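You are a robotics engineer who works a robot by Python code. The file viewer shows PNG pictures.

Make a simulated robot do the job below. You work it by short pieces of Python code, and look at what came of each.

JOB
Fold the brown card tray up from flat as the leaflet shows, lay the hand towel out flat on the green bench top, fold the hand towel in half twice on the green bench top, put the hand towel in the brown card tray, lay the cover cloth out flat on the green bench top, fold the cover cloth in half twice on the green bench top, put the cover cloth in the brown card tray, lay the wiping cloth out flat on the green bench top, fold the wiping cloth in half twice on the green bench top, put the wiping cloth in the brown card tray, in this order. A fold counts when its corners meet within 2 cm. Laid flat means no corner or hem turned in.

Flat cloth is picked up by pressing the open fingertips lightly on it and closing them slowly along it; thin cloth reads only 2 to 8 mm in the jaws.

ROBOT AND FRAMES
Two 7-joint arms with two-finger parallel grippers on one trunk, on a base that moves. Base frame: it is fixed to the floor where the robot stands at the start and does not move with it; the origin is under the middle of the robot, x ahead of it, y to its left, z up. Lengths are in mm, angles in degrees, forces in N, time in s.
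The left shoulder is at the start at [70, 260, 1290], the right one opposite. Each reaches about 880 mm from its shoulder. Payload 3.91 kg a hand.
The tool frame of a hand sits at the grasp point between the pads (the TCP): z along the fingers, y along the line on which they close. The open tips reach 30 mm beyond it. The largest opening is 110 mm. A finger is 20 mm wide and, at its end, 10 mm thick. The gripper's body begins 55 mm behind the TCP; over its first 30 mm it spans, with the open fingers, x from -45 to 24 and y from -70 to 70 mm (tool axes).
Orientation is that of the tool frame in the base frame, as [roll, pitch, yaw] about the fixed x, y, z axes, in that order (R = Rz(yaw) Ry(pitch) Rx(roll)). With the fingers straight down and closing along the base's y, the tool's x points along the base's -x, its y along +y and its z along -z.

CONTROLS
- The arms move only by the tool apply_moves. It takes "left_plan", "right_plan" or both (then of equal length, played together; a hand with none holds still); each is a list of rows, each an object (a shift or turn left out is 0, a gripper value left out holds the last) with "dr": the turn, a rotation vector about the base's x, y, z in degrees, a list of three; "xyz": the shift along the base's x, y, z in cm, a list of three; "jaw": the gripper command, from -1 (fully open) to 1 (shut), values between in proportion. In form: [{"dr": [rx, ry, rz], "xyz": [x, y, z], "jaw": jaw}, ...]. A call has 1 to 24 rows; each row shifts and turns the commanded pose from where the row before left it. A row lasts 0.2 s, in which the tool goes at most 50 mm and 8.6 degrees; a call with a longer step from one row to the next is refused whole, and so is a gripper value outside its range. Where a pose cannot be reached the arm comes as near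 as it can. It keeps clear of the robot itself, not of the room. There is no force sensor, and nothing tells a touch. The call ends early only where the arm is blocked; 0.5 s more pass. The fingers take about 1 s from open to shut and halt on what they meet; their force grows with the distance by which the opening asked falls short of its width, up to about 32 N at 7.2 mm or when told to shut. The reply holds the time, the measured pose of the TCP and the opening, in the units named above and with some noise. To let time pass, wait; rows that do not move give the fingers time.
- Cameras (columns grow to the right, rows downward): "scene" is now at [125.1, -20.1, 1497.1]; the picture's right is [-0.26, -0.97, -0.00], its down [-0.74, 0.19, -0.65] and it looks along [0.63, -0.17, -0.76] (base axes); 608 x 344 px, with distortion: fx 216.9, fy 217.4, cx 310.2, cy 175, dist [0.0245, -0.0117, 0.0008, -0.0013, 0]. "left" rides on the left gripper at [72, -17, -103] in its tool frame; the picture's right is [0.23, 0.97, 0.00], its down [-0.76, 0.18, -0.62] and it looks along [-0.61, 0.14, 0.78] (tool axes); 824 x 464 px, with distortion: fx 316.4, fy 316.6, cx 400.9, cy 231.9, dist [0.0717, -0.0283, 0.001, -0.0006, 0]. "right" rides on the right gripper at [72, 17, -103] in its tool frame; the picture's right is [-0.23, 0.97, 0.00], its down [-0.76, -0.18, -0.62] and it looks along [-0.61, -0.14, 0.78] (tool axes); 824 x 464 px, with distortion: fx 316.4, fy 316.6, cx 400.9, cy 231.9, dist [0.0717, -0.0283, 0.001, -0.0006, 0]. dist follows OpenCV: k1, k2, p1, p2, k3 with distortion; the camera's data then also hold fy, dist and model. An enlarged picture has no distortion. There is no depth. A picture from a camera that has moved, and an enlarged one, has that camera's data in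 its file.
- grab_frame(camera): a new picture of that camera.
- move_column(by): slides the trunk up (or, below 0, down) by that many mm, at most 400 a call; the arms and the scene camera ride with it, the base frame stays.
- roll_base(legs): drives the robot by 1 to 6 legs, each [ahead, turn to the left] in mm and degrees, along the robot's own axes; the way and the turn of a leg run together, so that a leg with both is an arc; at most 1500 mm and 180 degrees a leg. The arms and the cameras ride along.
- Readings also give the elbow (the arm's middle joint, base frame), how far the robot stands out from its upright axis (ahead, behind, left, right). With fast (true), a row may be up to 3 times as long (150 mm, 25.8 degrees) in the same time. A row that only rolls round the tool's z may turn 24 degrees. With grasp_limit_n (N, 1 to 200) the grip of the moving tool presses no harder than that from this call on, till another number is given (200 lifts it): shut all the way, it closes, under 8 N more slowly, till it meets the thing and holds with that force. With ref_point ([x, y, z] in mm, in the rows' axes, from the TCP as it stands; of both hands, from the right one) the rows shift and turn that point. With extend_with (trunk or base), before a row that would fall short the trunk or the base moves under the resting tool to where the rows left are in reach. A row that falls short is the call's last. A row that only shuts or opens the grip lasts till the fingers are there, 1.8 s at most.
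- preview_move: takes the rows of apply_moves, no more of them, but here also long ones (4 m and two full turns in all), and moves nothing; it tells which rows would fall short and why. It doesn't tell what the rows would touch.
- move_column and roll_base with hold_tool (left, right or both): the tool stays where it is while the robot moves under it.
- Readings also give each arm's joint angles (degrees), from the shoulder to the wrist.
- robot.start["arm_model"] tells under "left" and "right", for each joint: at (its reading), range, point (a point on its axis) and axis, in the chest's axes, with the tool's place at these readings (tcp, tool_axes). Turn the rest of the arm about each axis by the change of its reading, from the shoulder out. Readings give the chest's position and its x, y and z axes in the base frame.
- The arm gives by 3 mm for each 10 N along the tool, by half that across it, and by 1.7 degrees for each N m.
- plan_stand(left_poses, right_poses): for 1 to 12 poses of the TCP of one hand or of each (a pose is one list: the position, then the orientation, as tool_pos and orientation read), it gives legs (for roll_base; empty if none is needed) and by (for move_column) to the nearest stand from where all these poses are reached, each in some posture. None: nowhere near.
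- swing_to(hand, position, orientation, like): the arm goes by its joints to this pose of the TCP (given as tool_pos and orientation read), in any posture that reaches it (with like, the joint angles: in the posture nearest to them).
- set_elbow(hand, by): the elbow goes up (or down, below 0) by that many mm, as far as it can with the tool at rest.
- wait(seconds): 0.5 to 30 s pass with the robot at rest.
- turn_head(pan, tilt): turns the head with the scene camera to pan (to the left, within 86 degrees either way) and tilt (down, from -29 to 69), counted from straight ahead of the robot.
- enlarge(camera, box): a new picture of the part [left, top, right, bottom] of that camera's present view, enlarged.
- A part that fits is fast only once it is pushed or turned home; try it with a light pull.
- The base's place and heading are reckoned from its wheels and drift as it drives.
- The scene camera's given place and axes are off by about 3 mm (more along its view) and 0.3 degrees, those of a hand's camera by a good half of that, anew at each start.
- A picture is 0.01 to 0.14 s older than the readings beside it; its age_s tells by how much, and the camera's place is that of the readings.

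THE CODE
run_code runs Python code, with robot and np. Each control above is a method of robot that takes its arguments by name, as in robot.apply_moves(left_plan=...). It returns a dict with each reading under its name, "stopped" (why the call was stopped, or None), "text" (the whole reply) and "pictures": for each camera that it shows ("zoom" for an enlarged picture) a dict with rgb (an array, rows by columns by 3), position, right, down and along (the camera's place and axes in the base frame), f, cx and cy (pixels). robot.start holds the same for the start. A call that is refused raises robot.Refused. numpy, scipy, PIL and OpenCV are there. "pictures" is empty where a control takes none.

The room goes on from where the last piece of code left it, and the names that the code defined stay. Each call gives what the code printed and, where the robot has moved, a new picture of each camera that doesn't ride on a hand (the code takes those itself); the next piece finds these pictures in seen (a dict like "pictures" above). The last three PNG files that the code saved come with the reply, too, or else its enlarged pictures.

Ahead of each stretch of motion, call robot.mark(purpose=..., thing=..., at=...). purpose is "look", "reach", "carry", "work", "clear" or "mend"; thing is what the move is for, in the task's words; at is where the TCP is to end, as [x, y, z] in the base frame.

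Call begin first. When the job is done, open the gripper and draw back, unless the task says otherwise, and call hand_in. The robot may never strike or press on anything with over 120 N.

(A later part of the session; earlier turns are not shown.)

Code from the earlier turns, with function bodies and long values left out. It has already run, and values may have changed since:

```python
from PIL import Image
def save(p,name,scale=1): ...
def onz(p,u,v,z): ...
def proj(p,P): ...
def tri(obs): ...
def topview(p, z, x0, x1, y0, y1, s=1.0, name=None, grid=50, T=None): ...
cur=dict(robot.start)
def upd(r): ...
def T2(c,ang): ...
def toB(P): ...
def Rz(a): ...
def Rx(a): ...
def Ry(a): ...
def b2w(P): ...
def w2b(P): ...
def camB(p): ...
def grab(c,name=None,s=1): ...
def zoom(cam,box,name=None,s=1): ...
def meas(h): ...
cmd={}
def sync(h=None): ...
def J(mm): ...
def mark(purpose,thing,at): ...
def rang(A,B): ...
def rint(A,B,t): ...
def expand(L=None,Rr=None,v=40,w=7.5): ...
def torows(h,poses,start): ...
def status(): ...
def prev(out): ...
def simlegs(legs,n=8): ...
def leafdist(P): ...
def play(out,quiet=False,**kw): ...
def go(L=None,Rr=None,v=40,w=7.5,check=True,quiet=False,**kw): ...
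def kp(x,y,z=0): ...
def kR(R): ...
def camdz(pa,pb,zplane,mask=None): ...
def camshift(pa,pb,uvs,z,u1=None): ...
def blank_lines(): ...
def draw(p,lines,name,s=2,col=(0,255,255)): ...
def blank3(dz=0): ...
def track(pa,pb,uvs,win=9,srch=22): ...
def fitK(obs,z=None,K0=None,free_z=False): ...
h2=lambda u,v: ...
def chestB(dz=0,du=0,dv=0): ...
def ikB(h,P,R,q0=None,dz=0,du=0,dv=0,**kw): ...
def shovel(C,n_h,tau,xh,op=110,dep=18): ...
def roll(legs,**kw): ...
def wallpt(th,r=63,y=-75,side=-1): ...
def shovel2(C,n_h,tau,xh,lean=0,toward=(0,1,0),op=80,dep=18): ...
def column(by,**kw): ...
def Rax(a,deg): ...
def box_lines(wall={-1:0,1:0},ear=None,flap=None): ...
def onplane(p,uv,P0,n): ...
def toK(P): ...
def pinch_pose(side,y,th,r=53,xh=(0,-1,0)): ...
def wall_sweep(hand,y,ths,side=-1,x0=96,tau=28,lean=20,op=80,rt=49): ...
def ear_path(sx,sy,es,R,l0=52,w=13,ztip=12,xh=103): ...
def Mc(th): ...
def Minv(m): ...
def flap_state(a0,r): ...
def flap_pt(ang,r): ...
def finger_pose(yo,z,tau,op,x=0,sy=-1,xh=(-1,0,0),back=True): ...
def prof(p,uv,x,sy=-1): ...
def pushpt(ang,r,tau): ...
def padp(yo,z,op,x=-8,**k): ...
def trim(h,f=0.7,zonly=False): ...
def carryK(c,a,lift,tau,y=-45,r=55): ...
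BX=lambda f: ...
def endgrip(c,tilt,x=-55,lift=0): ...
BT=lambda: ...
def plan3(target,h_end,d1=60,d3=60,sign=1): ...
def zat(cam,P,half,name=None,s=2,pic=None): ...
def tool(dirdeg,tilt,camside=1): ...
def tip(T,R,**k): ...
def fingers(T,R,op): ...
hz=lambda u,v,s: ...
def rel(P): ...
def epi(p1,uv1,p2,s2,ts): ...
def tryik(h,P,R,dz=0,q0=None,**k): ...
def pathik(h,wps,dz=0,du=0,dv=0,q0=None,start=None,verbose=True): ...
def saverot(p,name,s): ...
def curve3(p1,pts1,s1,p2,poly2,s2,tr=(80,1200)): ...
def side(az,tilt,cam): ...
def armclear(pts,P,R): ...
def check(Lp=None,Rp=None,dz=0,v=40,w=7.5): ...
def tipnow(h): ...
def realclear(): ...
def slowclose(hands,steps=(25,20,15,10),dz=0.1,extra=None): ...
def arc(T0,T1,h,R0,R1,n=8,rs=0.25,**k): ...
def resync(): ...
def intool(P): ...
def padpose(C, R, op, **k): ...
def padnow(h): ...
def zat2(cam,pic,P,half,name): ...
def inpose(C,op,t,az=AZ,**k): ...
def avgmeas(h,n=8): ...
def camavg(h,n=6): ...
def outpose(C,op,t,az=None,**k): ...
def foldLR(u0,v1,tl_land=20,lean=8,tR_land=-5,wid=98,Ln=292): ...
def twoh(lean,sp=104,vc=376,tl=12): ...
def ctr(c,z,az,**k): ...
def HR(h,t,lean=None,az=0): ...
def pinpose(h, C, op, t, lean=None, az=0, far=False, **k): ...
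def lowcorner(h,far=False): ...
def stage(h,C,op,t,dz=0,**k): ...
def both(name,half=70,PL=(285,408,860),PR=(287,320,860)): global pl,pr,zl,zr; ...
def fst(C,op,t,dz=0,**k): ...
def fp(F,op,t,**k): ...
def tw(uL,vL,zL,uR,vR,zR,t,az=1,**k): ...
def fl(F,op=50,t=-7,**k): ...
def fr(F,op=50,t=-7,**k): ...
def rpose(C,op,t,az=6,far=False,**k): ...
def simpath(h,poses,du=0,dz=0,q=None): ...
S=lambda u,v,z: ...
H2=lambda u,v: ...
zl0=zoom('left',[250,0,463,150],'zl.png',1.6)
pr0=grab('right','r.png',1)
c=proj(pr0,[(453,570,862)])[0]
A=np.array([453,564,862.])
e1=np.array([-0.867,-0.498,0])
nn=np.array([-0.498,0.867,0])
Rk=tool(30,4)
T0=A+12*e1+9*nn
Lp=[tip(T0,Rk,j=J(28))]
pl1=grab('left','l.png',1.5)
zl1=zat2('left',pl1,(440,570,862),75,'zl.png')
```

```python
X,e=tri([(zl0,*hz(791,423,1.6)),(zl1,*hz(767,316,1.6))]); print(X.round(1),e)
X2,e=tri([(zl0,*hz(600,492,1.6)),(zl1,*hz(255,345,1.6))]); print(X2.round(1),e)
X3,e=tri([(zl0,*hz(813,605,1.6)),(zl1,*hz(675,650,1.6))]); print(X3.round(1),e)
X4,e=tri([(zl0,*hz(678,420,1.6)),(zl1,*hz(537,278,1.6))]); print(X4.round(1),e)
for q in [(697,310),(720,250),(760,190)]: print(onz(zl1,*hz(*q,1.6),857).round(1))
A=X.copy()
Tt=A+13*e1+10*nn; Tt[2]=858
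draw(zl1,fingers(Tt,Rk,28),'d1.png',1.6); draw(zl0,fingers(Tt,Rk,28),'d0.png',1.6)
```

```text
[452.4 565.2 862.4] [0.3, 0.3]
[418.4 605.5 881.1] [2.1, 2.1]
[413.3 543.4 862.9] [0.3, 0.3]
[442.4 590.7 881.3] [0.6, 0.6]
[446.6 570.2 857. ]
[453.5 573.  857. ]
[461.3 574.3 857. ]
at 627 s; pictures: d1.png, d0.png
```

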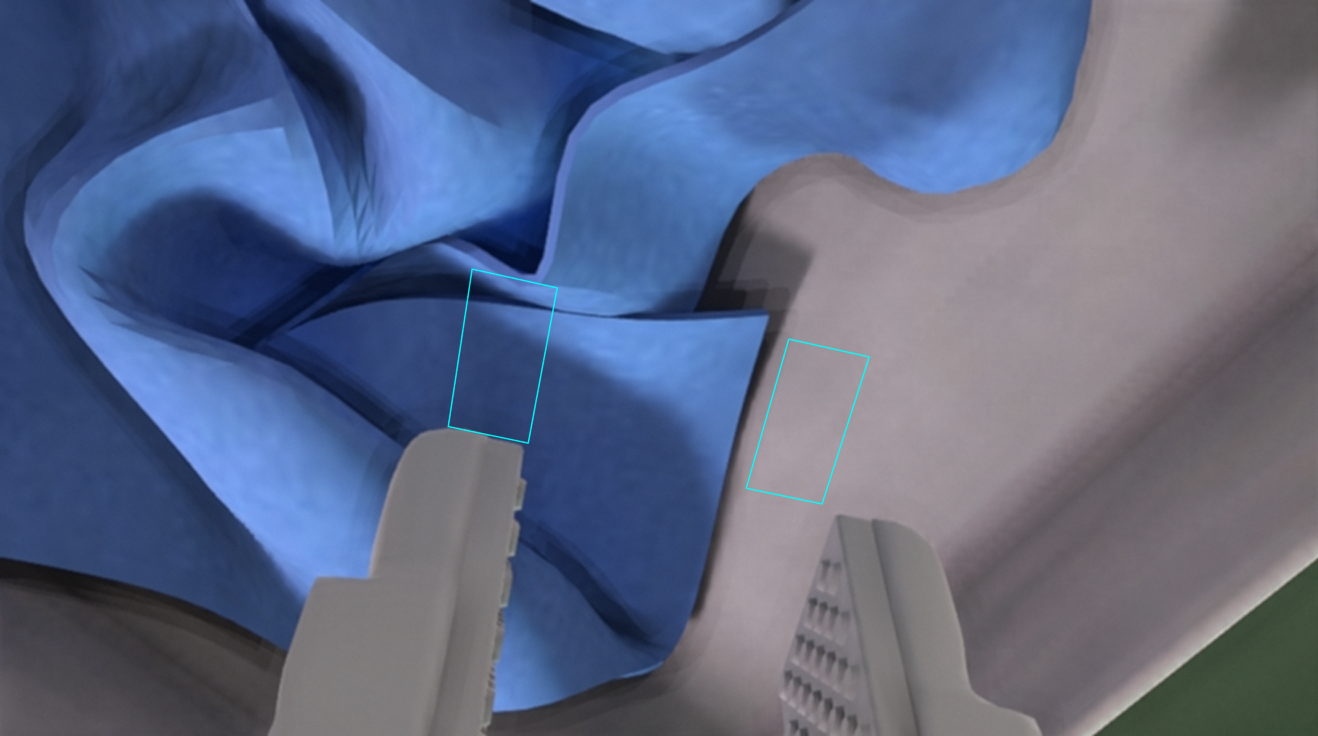

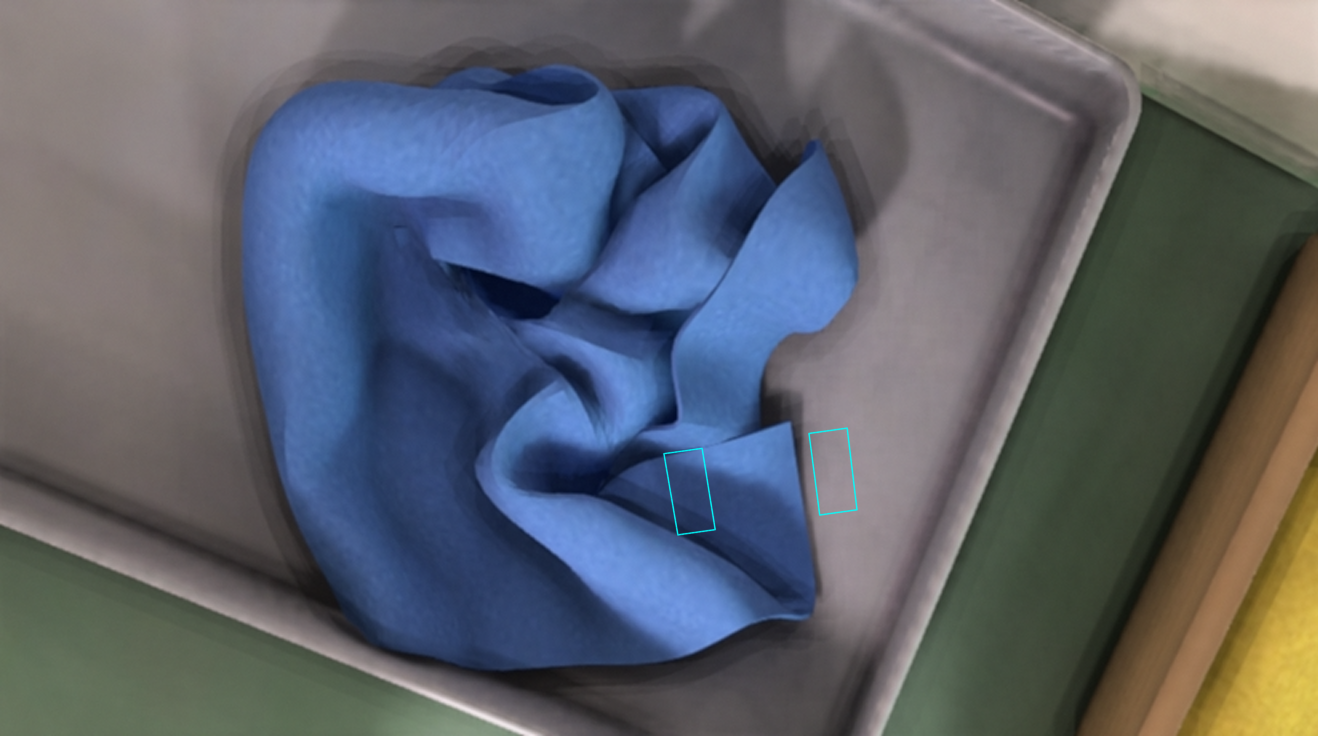

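```python
from scipy.spatial.transform import Rotation as Rot
def rax(a,deg): return Rot.from_rotvec(np.radians(deg)*np.array(a,float)/np.linalg.norm(a)).as_matrix()
Rk2=rax(np.cross([0,0,-1],nn),7)@tool(30,2)
print(Rk2.round(3))
yh=Rk2[:,1]*np.sign(Rk2[:,1]@nn)
def kpose(O,op,**k):
    k.setdefault('j',J(op)); return tip(np.array(O,float)+yh*op/2,Rk2,**k)
O=A+15.5*e1-3.5*nn; O[2]=856.5
err=np.array([-1.5,3.0,0])
Lp=[kpose(O-err+[0,0,22],27),kpose(O-err,27,v=12)]
check(Lp,None)
go(Lp,None)
p,R=meas('left'); print('outer',p+R[:,2]*30-yh*cur['left_opening']/2,O)
pl2=grab('left'); zl2=zat2('left',pl2,O+yh*13,70,None); save(zl2,'zl.png',1.6)
zs=zoom('scene',[230,140,310,205],'zs.png',1.4)
```

```text
[[ 0.9  0.5 -0. ]
 [ 0.5 -0.9  0.1]
 [ 0.  -0.1 -1. ]]
left rows 3 err 0 margin 21 leaf 127 shelf 659 bodyz 932 q [68, 1, -115, 43, -63, -1, -15] elb [ 283.  640. 1278.]
every row is in reach
left at [436.1 559.8 888.5] err [-0.4  0.5  0.6] ang 0.2 open 27.3 q [72, 0, -127, 46, -57, 7, -7] elb [ 290.  637. 1292.]
right at [ 411.2  212.1 1004.2] err [-1.4 -1.9  0.4] ang 0.3 open 25.9 q [84, 24, -116, 96, -59, -18, 73] elb [ 316.    9. 1377.]
outer [441.8 551.7 857.1] [440.7 554.4 856.5]
at 628 s; pictures: scene, zl.png, zs.png
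```

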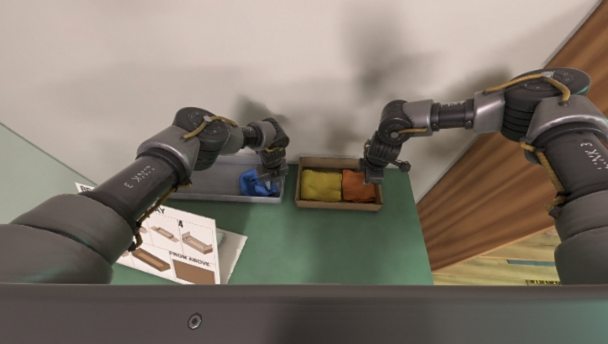

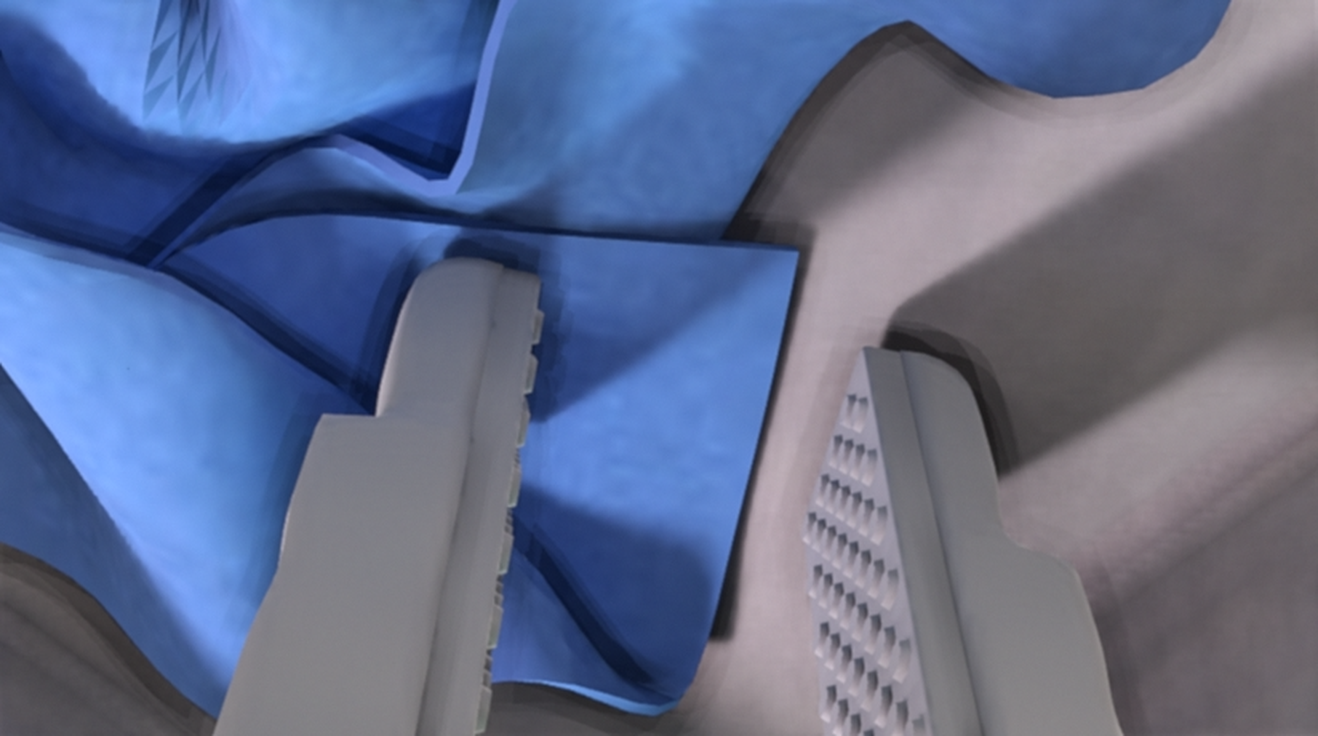

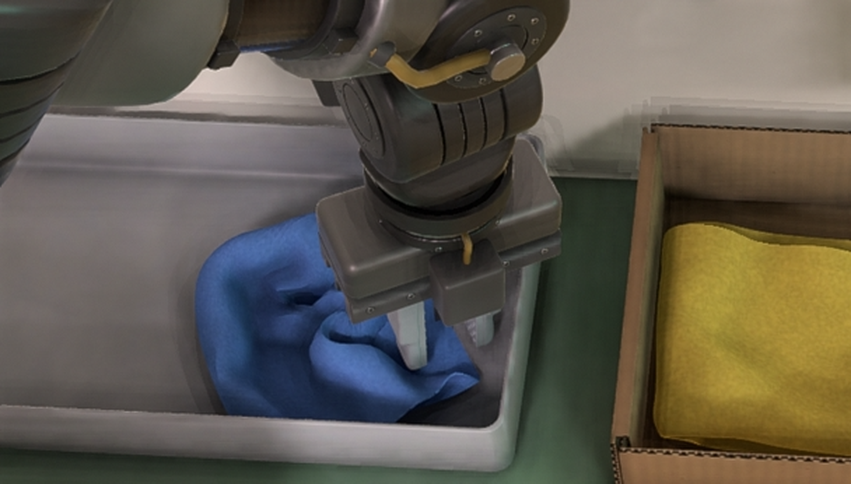

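```python
O0=O-err; O0[2]=854.0
Lp=[kpose(O0,27),kpose(O0+4*nn,23),kpose(O0+7*nn,19),kpose(O0+9*nn,15),kpose(O0+10*nn+[0,0,.3],12,n=2)]
go(Lp,None,check=False)
pl2=grab('left'); zl2=zat2('left',pl2,O+yh*13,70,None); save(zl2,'zl.png',1.6)
```

```text
left at [433.9 562.8 884.8] err [-1.3  1.2  0. ] ang 0.2 open 11.9 q [71, 0, -127, 47, -57, 6, -7] elb [ 287.  636. 1295.]
right at [ 410.9  212.  1004.3] err [-1.7 -2.   0.5] ang 0.4 open 25.9 q [84, 24, -116, 96, -59, -18, 73] elb [ 316.    9. 1377.]
at 631 s; pictures: scene, zl.png
```

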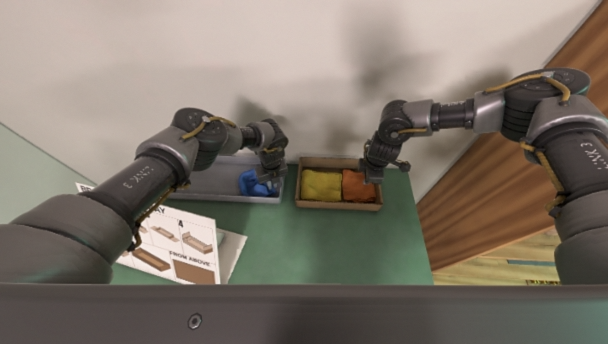

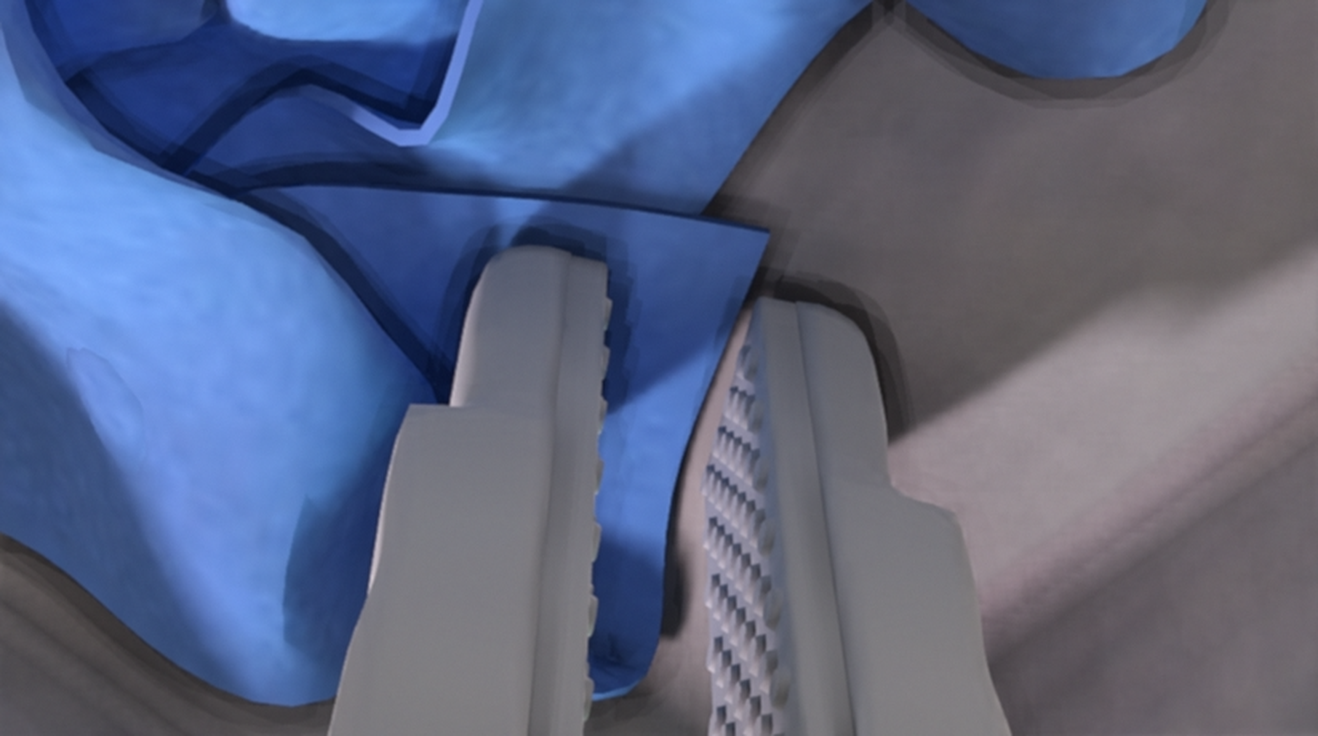

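```python
mark('mend','wiping cloth',(433,567,882))
Rk2=rax(np.cross([0,0,-1],nn),3)@tool(30,1)
yh=Rk2[:,1]*np.sign(Rk2[:,1]@nn)
O1=O0+9*nn+1.0*e1
Lp=[kpose(O1+[0,0,5],12),kpose(O1+[0,0,7],24,n=2),kpose(O1+[0,0,-2.6],24,n=2)]
go(Lp,None,check=False)
p,R=meas('left'); print('outer',p+R[:,2]*30-yh*cur['left_opening']/2,O1)
pl2=grab('left'); zl2=zat2('left',pl2,O1+yh*13,70,None); save(zl2,'zl.png',1.6)
```

```text
left at [430.5 568.6 886.5] err [-0.8  1.1  4.5] ang 0.4 open 24.0 q [72, 5, -125, 53, -54, 4, -7] elb [ 287.  665. 1296.]
right at [ 408.7  212.7 1004.3] err [-3.9 -1.3  0.5] ang 0.4 open 25.9 q [84, 24, -116, 96, -59, -18, 73] elb [ 316.    9. 1377.]
outer [436.2 560.  855.9] [436.9 558.7 854. ]
at 632 s; pictures: scene, zl.png
```

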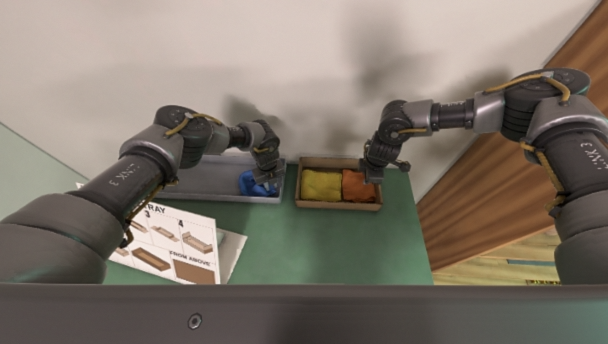

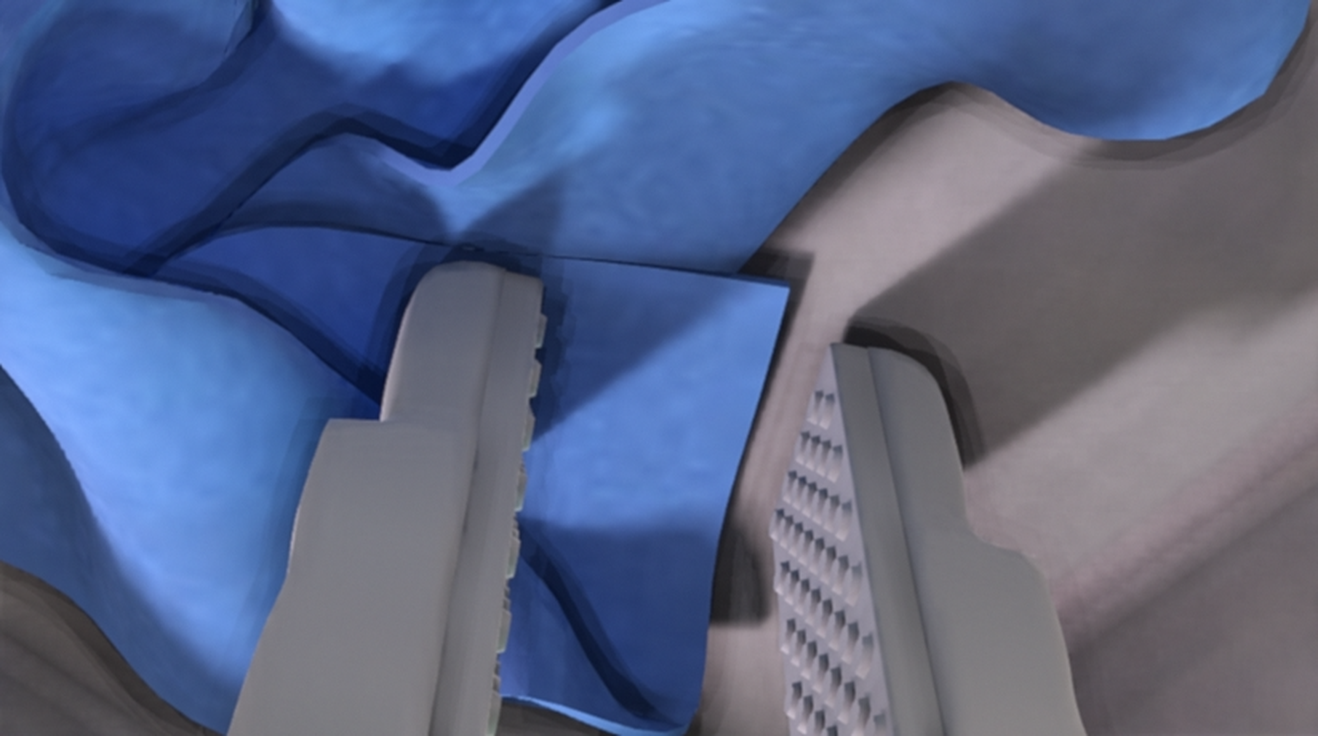

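```python
mark('reach','wiping cloth',(435,561,883))
Lp=[kpose(O1+2*nn+[0,0,-0.3],21),kpose(O1+3*nn+[0,0,-0.5],17.5),kpose(O1+3*nn+[0,0,-0.8],14,n=2)]
go(Lp,None,check=False)
p,R=meas('left'); print('outer',p+R[:,2]*30-yh*cur['left_opening']/2,O1)
pl2=grab('left'); zl2=zat2('left',pl2,O1+yh*13,70,None); save(zl2,'zl.png',1.6)
```

```text
left at [431.2 566.3 887.1] err [-1.   0.6  3.6] ang 0.2 open 12.3 q [72, 5, -124, 53, -53, 4, -7] elb [ 287.  665. 1296.]
right at [ 409.1  213.  1004.1] err [-3.5 -1.   0.3] ang 0.4 open 25.9 q [84, 24, -116, 96, -59, -18, 73] elb [ 316.    9. 1377.]
outer [434.  562.6 856.8] [436.9 558.7 854. ]
at 634 s; pictures: scene, zl.png
```

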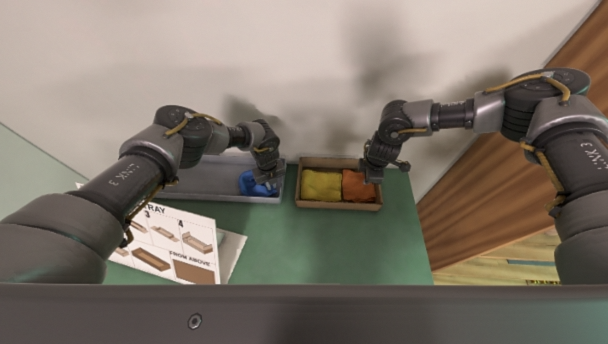

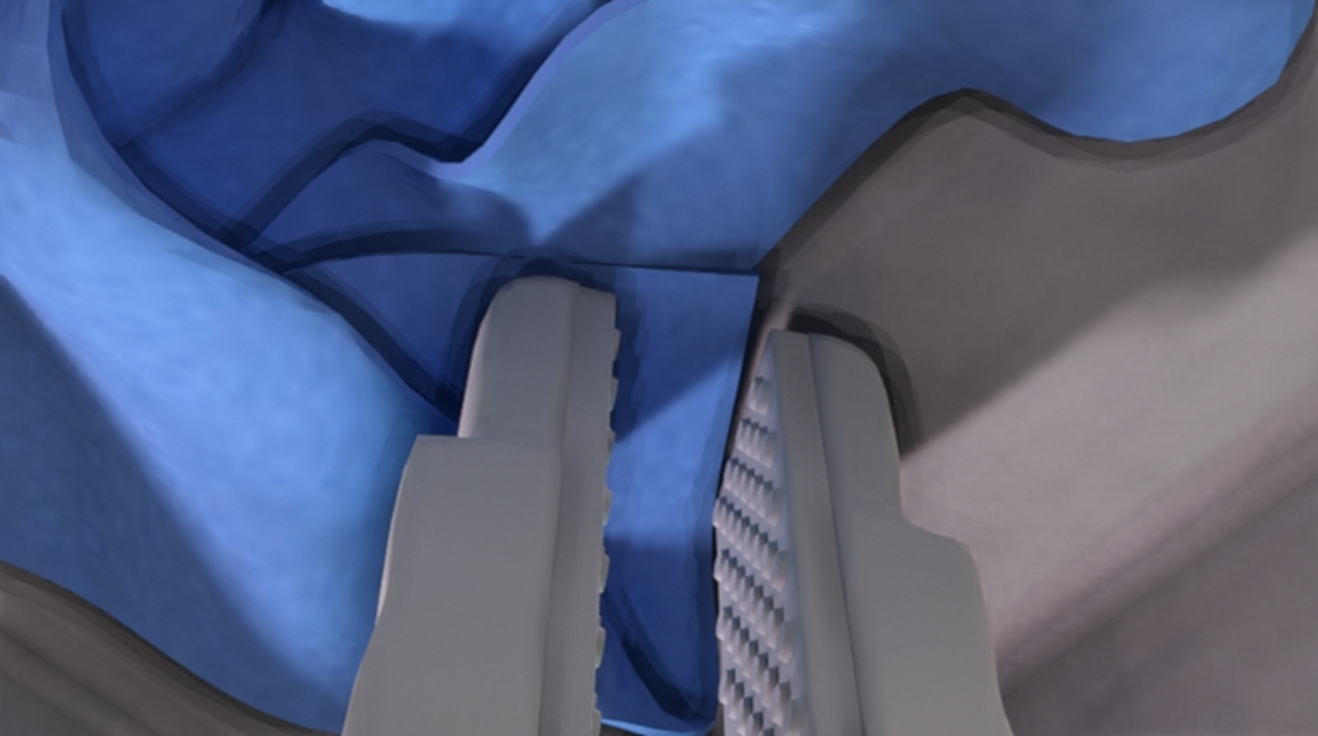

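```python
for z in (857,860,864,868): print(z,onz(zl2,*hz(757,273,1.6),z).round(1))
ps=grab('scene'); c=proj(ps,[(440,565,862)])[0]
zs=zoom('scene',[c[0]-24,c[1]-16,c[0]+24,c[1]+16],'zs.png',2)
p,R=meas('left'); print(p+R[:,2]*30, R.round(3))
save(pl2,'l.png',1.5)
```

```text
857 [443.4 570.6 857. ]
860 [444.4 571.5 860. ]
864 [445.6 572.8 864. ]
868 [446.9 574.  868. ]
[430.9 568.  857.1] [[ 0.9  0.5 -0. ]
 [ 0.5 -0.9  0.1]
 [ 0.  -0.1 -1. ]]
at 634 s; pictures: zs.png, l.png
```

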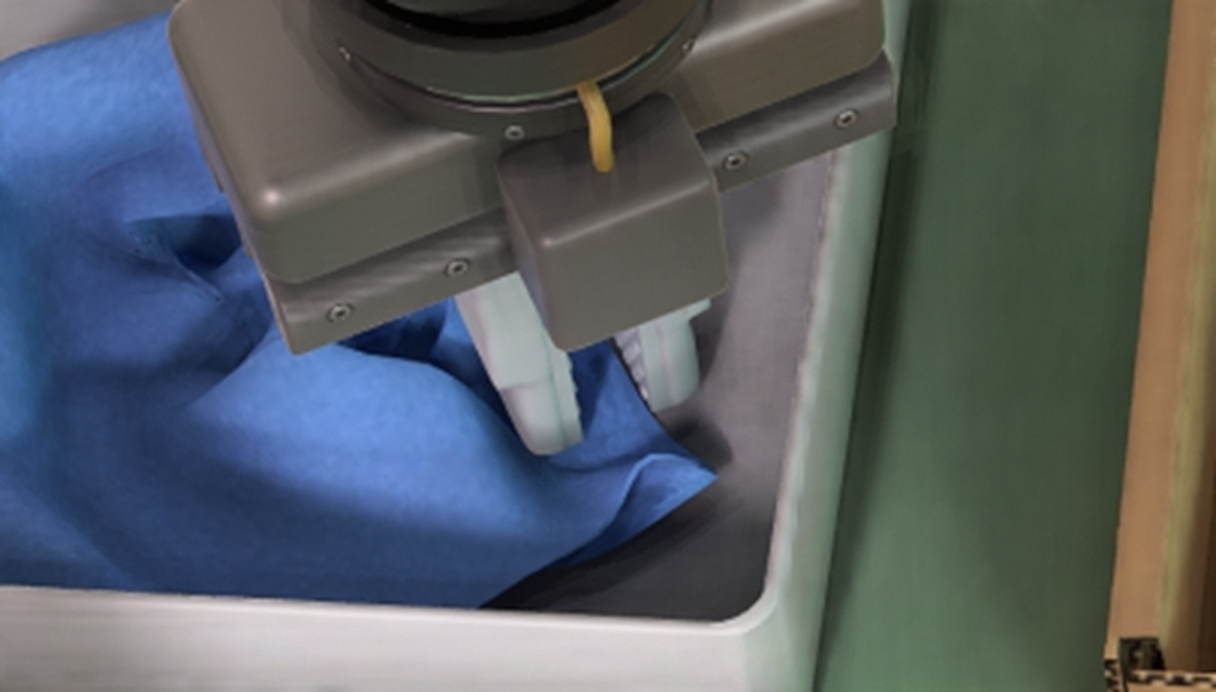

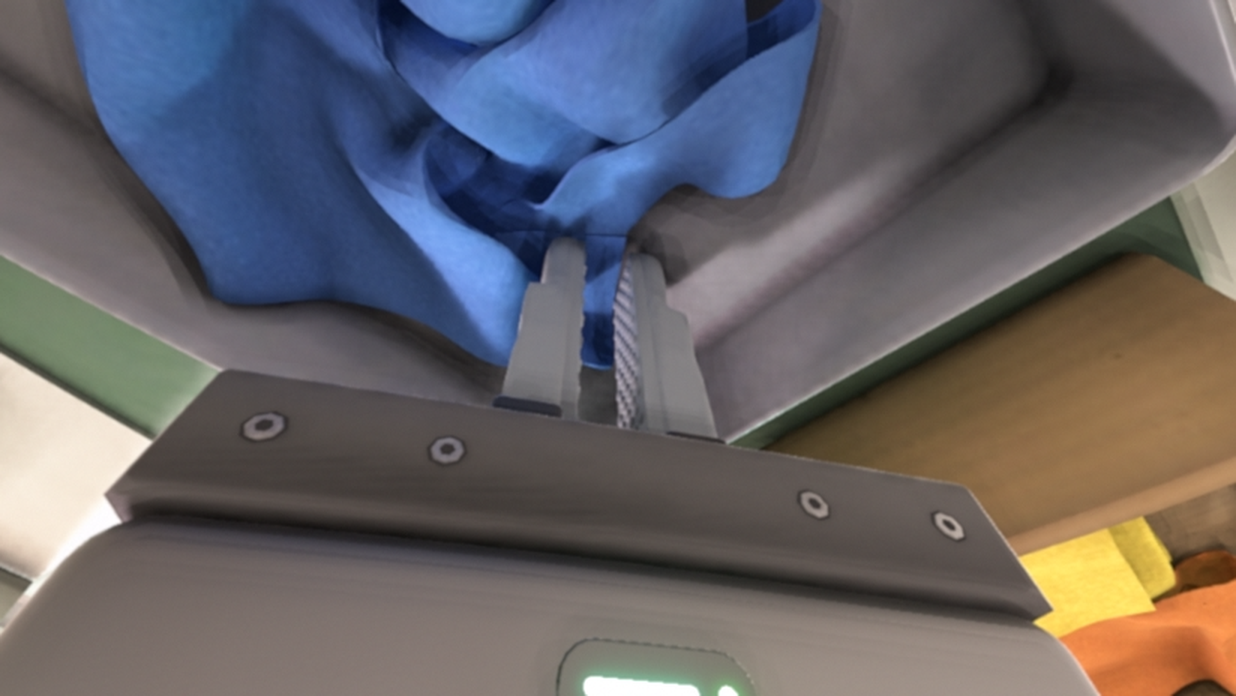

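```python
a=topview(zl0,855,380,540,490,660,s=4.5,grid=20); b=topview(pl1,855,380,540,490,660,s=4.5,grid=20)
Image.fromarray(np.hstack([a,b])).save('t.png')
a=topview(pl2,857,380,540,490,660,s=4.5,grid=20); b=topview(zl0,912,380,540,490,660,s=4.5,grid=20)
Image.fromarray(np.hstack([a,b])).save('t2.png')
```

```text
at 634 s; pictures: t.png, t2.png
```

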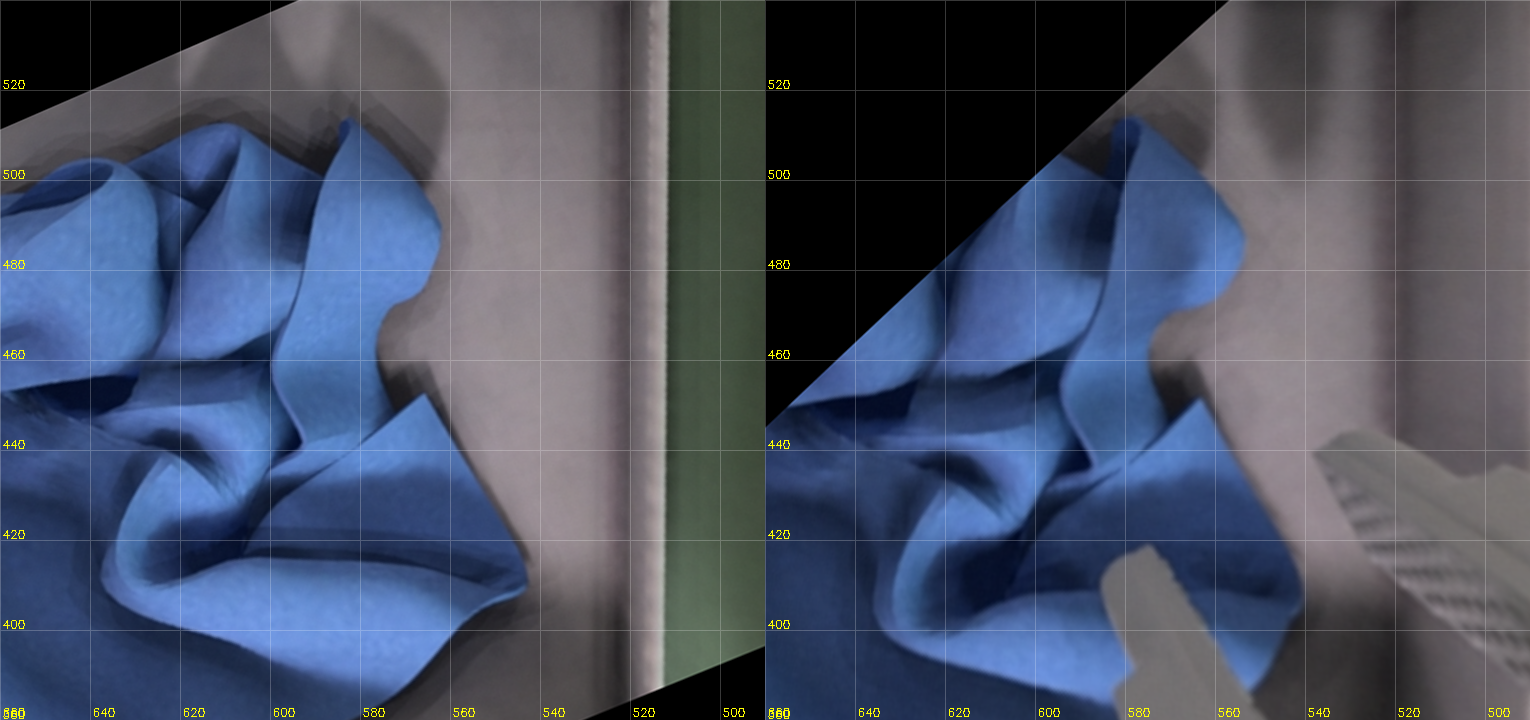

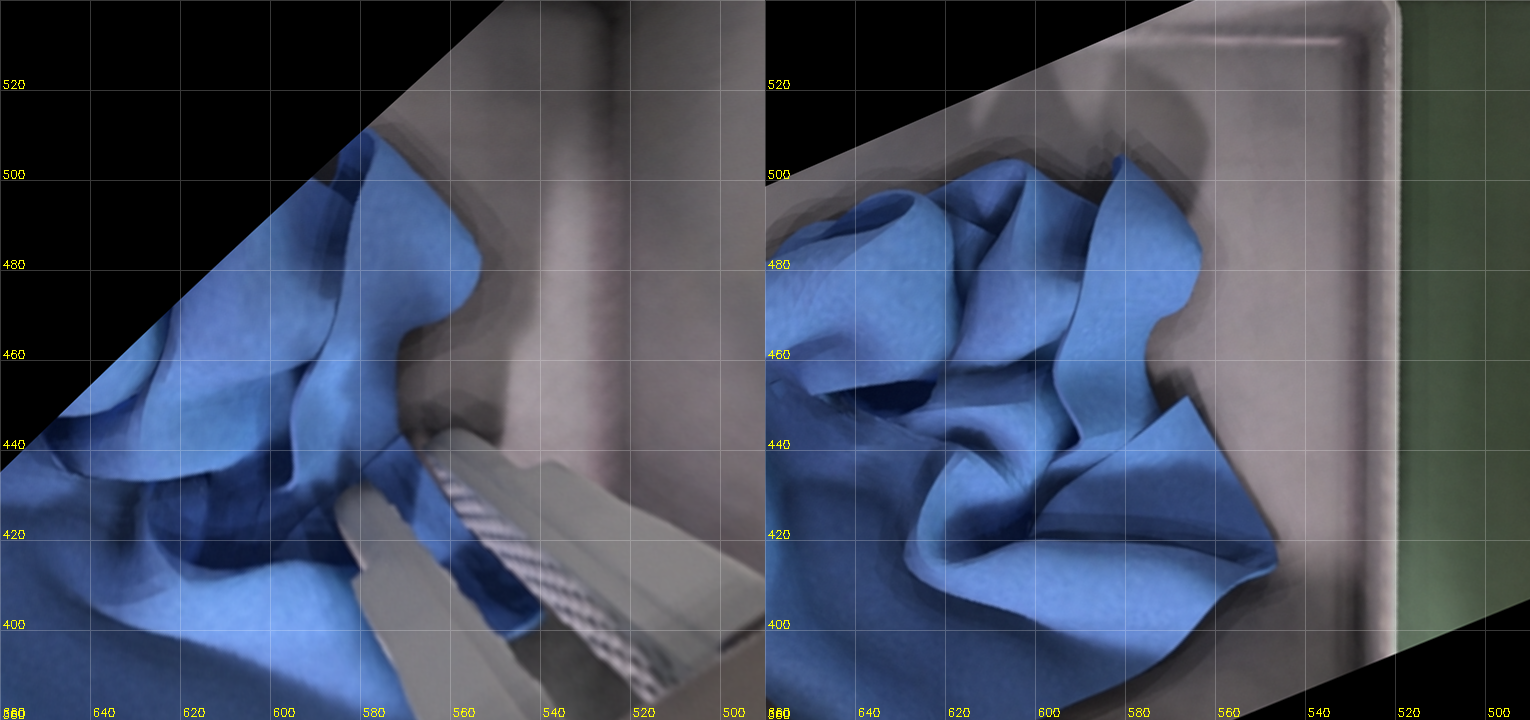

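```python
mark('mend','wiping cloth',(459,548,884))
A=np.array([444,571,857.])
Rd=rax(np.cross([0,0,-1],nn),-5)@tool(30,0)
Tc=A+12.5*e1-1.0*nn+np.array([0.9,-0.8,0])
p,R=cmd['left']; Tn=p+R[:,2]*30
Lp=[tip([Tn[0],Tn[1],864],R),tip([Tc[0],Tc[1],864],Rd,j=J(2),n=3),tip([Tc[0],Tc[1],854.0],Rd,n=2)]
go(Lp,None,check=False)
pl2=grab('left'); zl2=zat2('left',pl2,Tc,70,None); save(zl2,'zl.png',1.6)
ps=grab('scene'); c=proj(ps,[(440,565,862)])[0]
zs=zoom('scene',[c[0]-24,c[1]-16,c[0]+24,c[1]+16],'zs.png',1.5)
```

```text
left at [432.3 566.2 886. ] err [-1.   0.8  2.1] ang 0.3 open 0.3 q [72, 11, -121, 60, -46, 1, -8] elb [ 283.  711. 1296.]
right at [ 409.2  212.9 1004.1] err [-3.4 -1.1  0.3] ang 0.4 open 25.9 q [84, 24, -116, 96, -59, -18, 73] elb [ 316.    9. 1377.]
at 636 s; pictures: scene, zl.png, zs.png
```

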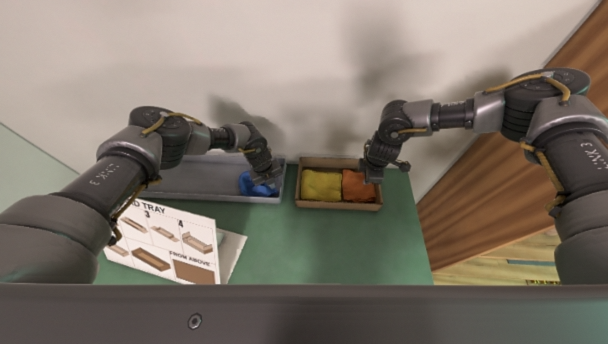

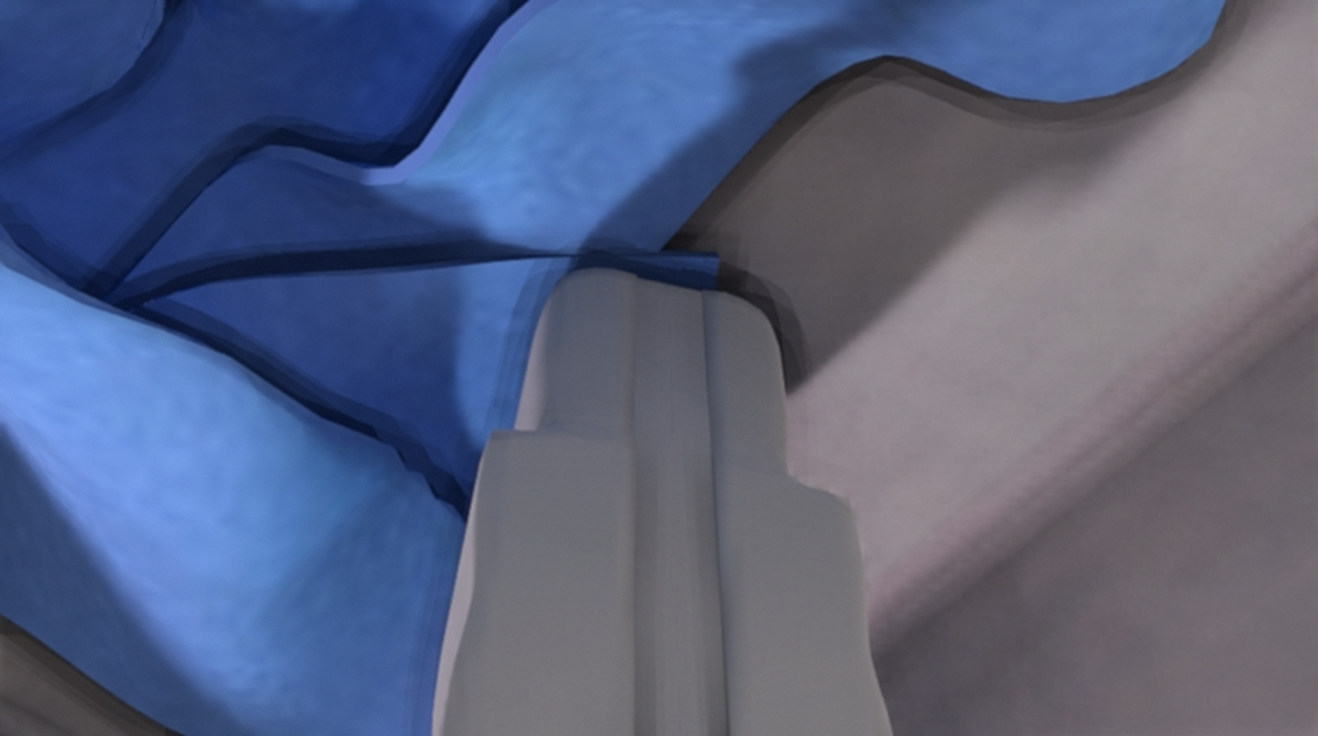

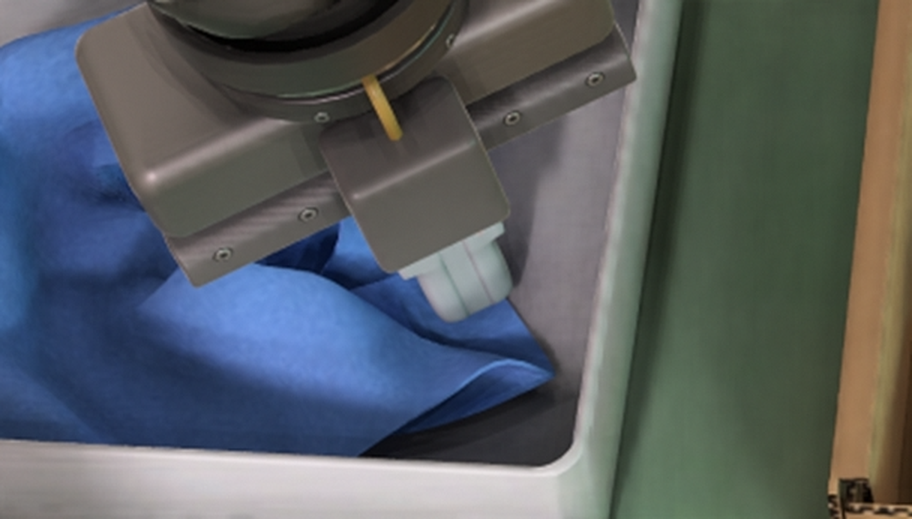

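```python
Lp=[dict(d=[28,-15,-0.3],v=9),dict(d=[0,0,0]),dict(d=[-3,2,22],n=2)]
go(Lp,None,check=False)
pl2=grab('left'); zl2=zat2('left',pl2,(455,555,857),80,None); save(zl2,'zl.png',1.6)
ps=grab('scene'); c=proj(ps,[(445,560,862)])[0]
zs=zoom('scene',[c[0]-24,c[1]-16,c[0]+24,c[1]+16],'zs.png',1.5)
a=topview(pl2,857,380,540,490,660,s=4.5,grid=20,name='t.png')
```

```text
left at [457.1 553.1 906.5] err [-1.1  0.8  0.9] ang 0.1 open 0.3 q [73, 8, -120, 55, -49, 5, -10] elb [ 291.  690. 1307.]
right at [ 410.6  212.3 1003.9] err [-1.9 -1.7  0.1] ang 0.4 open 25.9 q [84, 24, -116, 96, -59, -18, 73] elb [ 316.    9. 1377.]
at 638 s; pictures: scene, zl.png, zs.png, t.png
```

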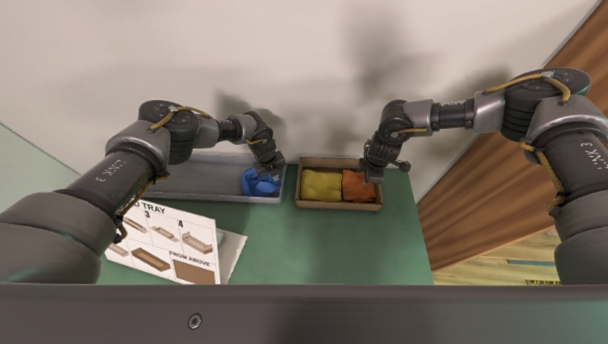

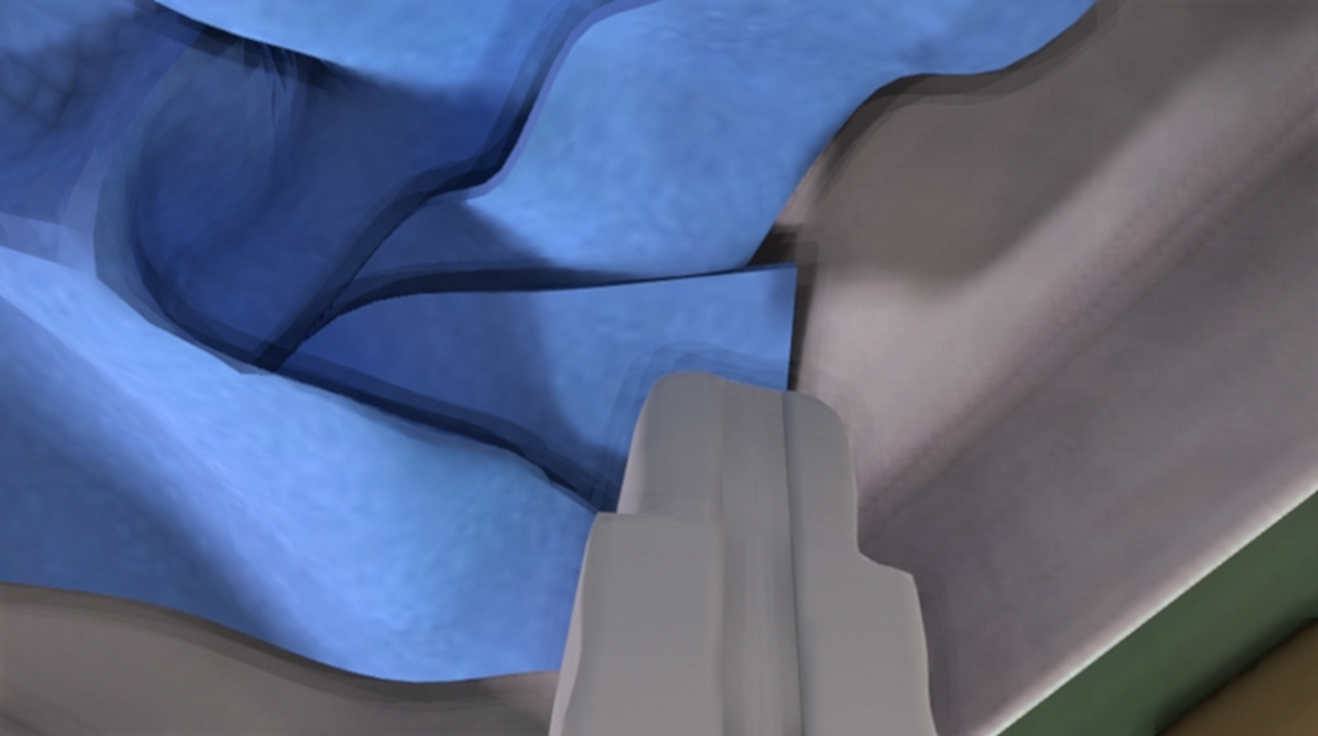

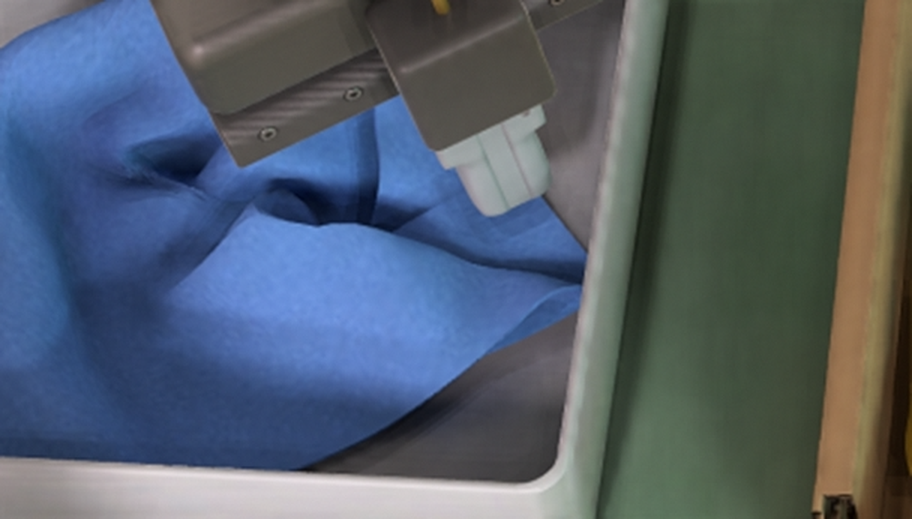

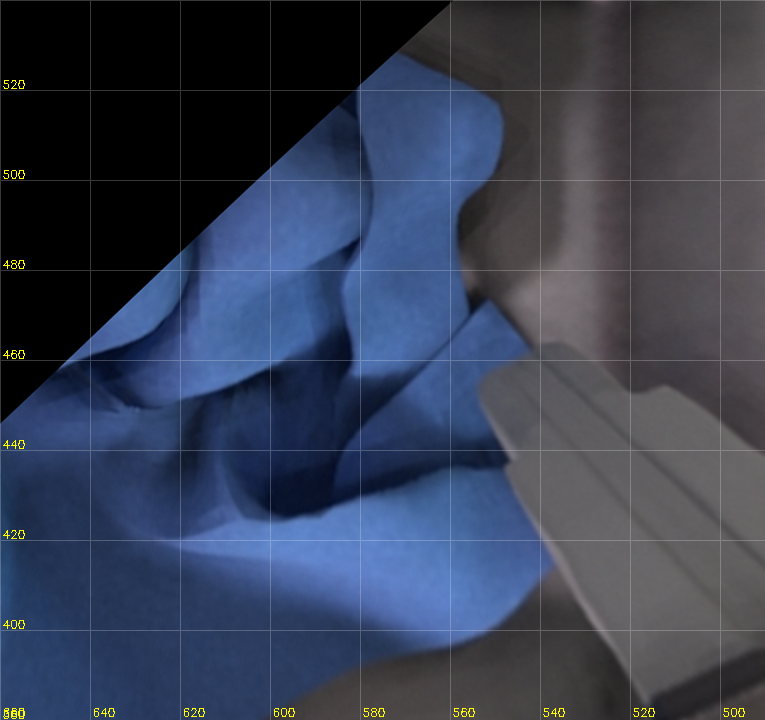

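```python
mark('reach','wiping cloth',(458,546,885))
pl3,zl3=pl2,zl2
Rq=side(0,0,1)
Lp=[tip((468,546.5,886),Rq,j=J(19),w=12)]
check(Lp,None)
go(Lp,None,w=12) if False else go([tip((468,546.5,886),Rq,j=J(19))],None)
pl2=grab('left'); zl2=zat2('left',pl2,(455,555,860),85,None); save(zl2,'zl.png',1.6)
ps=grab('scene'); c=proj(ps,[(450,555,862)])[0]
zs=zoom('scene',[c[0]-24,c[1]-16,c[0]+24,c[1]+16],'zs.png',1.5)
```

```text
left rows 6 err 0 margin 17 leaf 123 shelf 682 bodyz 957 q [66, 3, -95, 36, -67, -9, 30] elb [ 280.  649. 1276.]
every row is in reach
left at [467.1 546.1 916.9] err [-0.9 -0.4  0.9] ang 0.2 open 19.0 q [69, 3, -104, 40, -64, -3, 36] elb [ 285.  651. 1286.]
right at [ 411.   212.3 1003.6] err [-1.6 -1.7 -0.2] ang 0.4 open 25.9 q [84, 24, -116, 96, -59, -18, 73] elb [ 316.    9. 1377.]
at 640 s; pictures: scene, zl.png, zs.png
```

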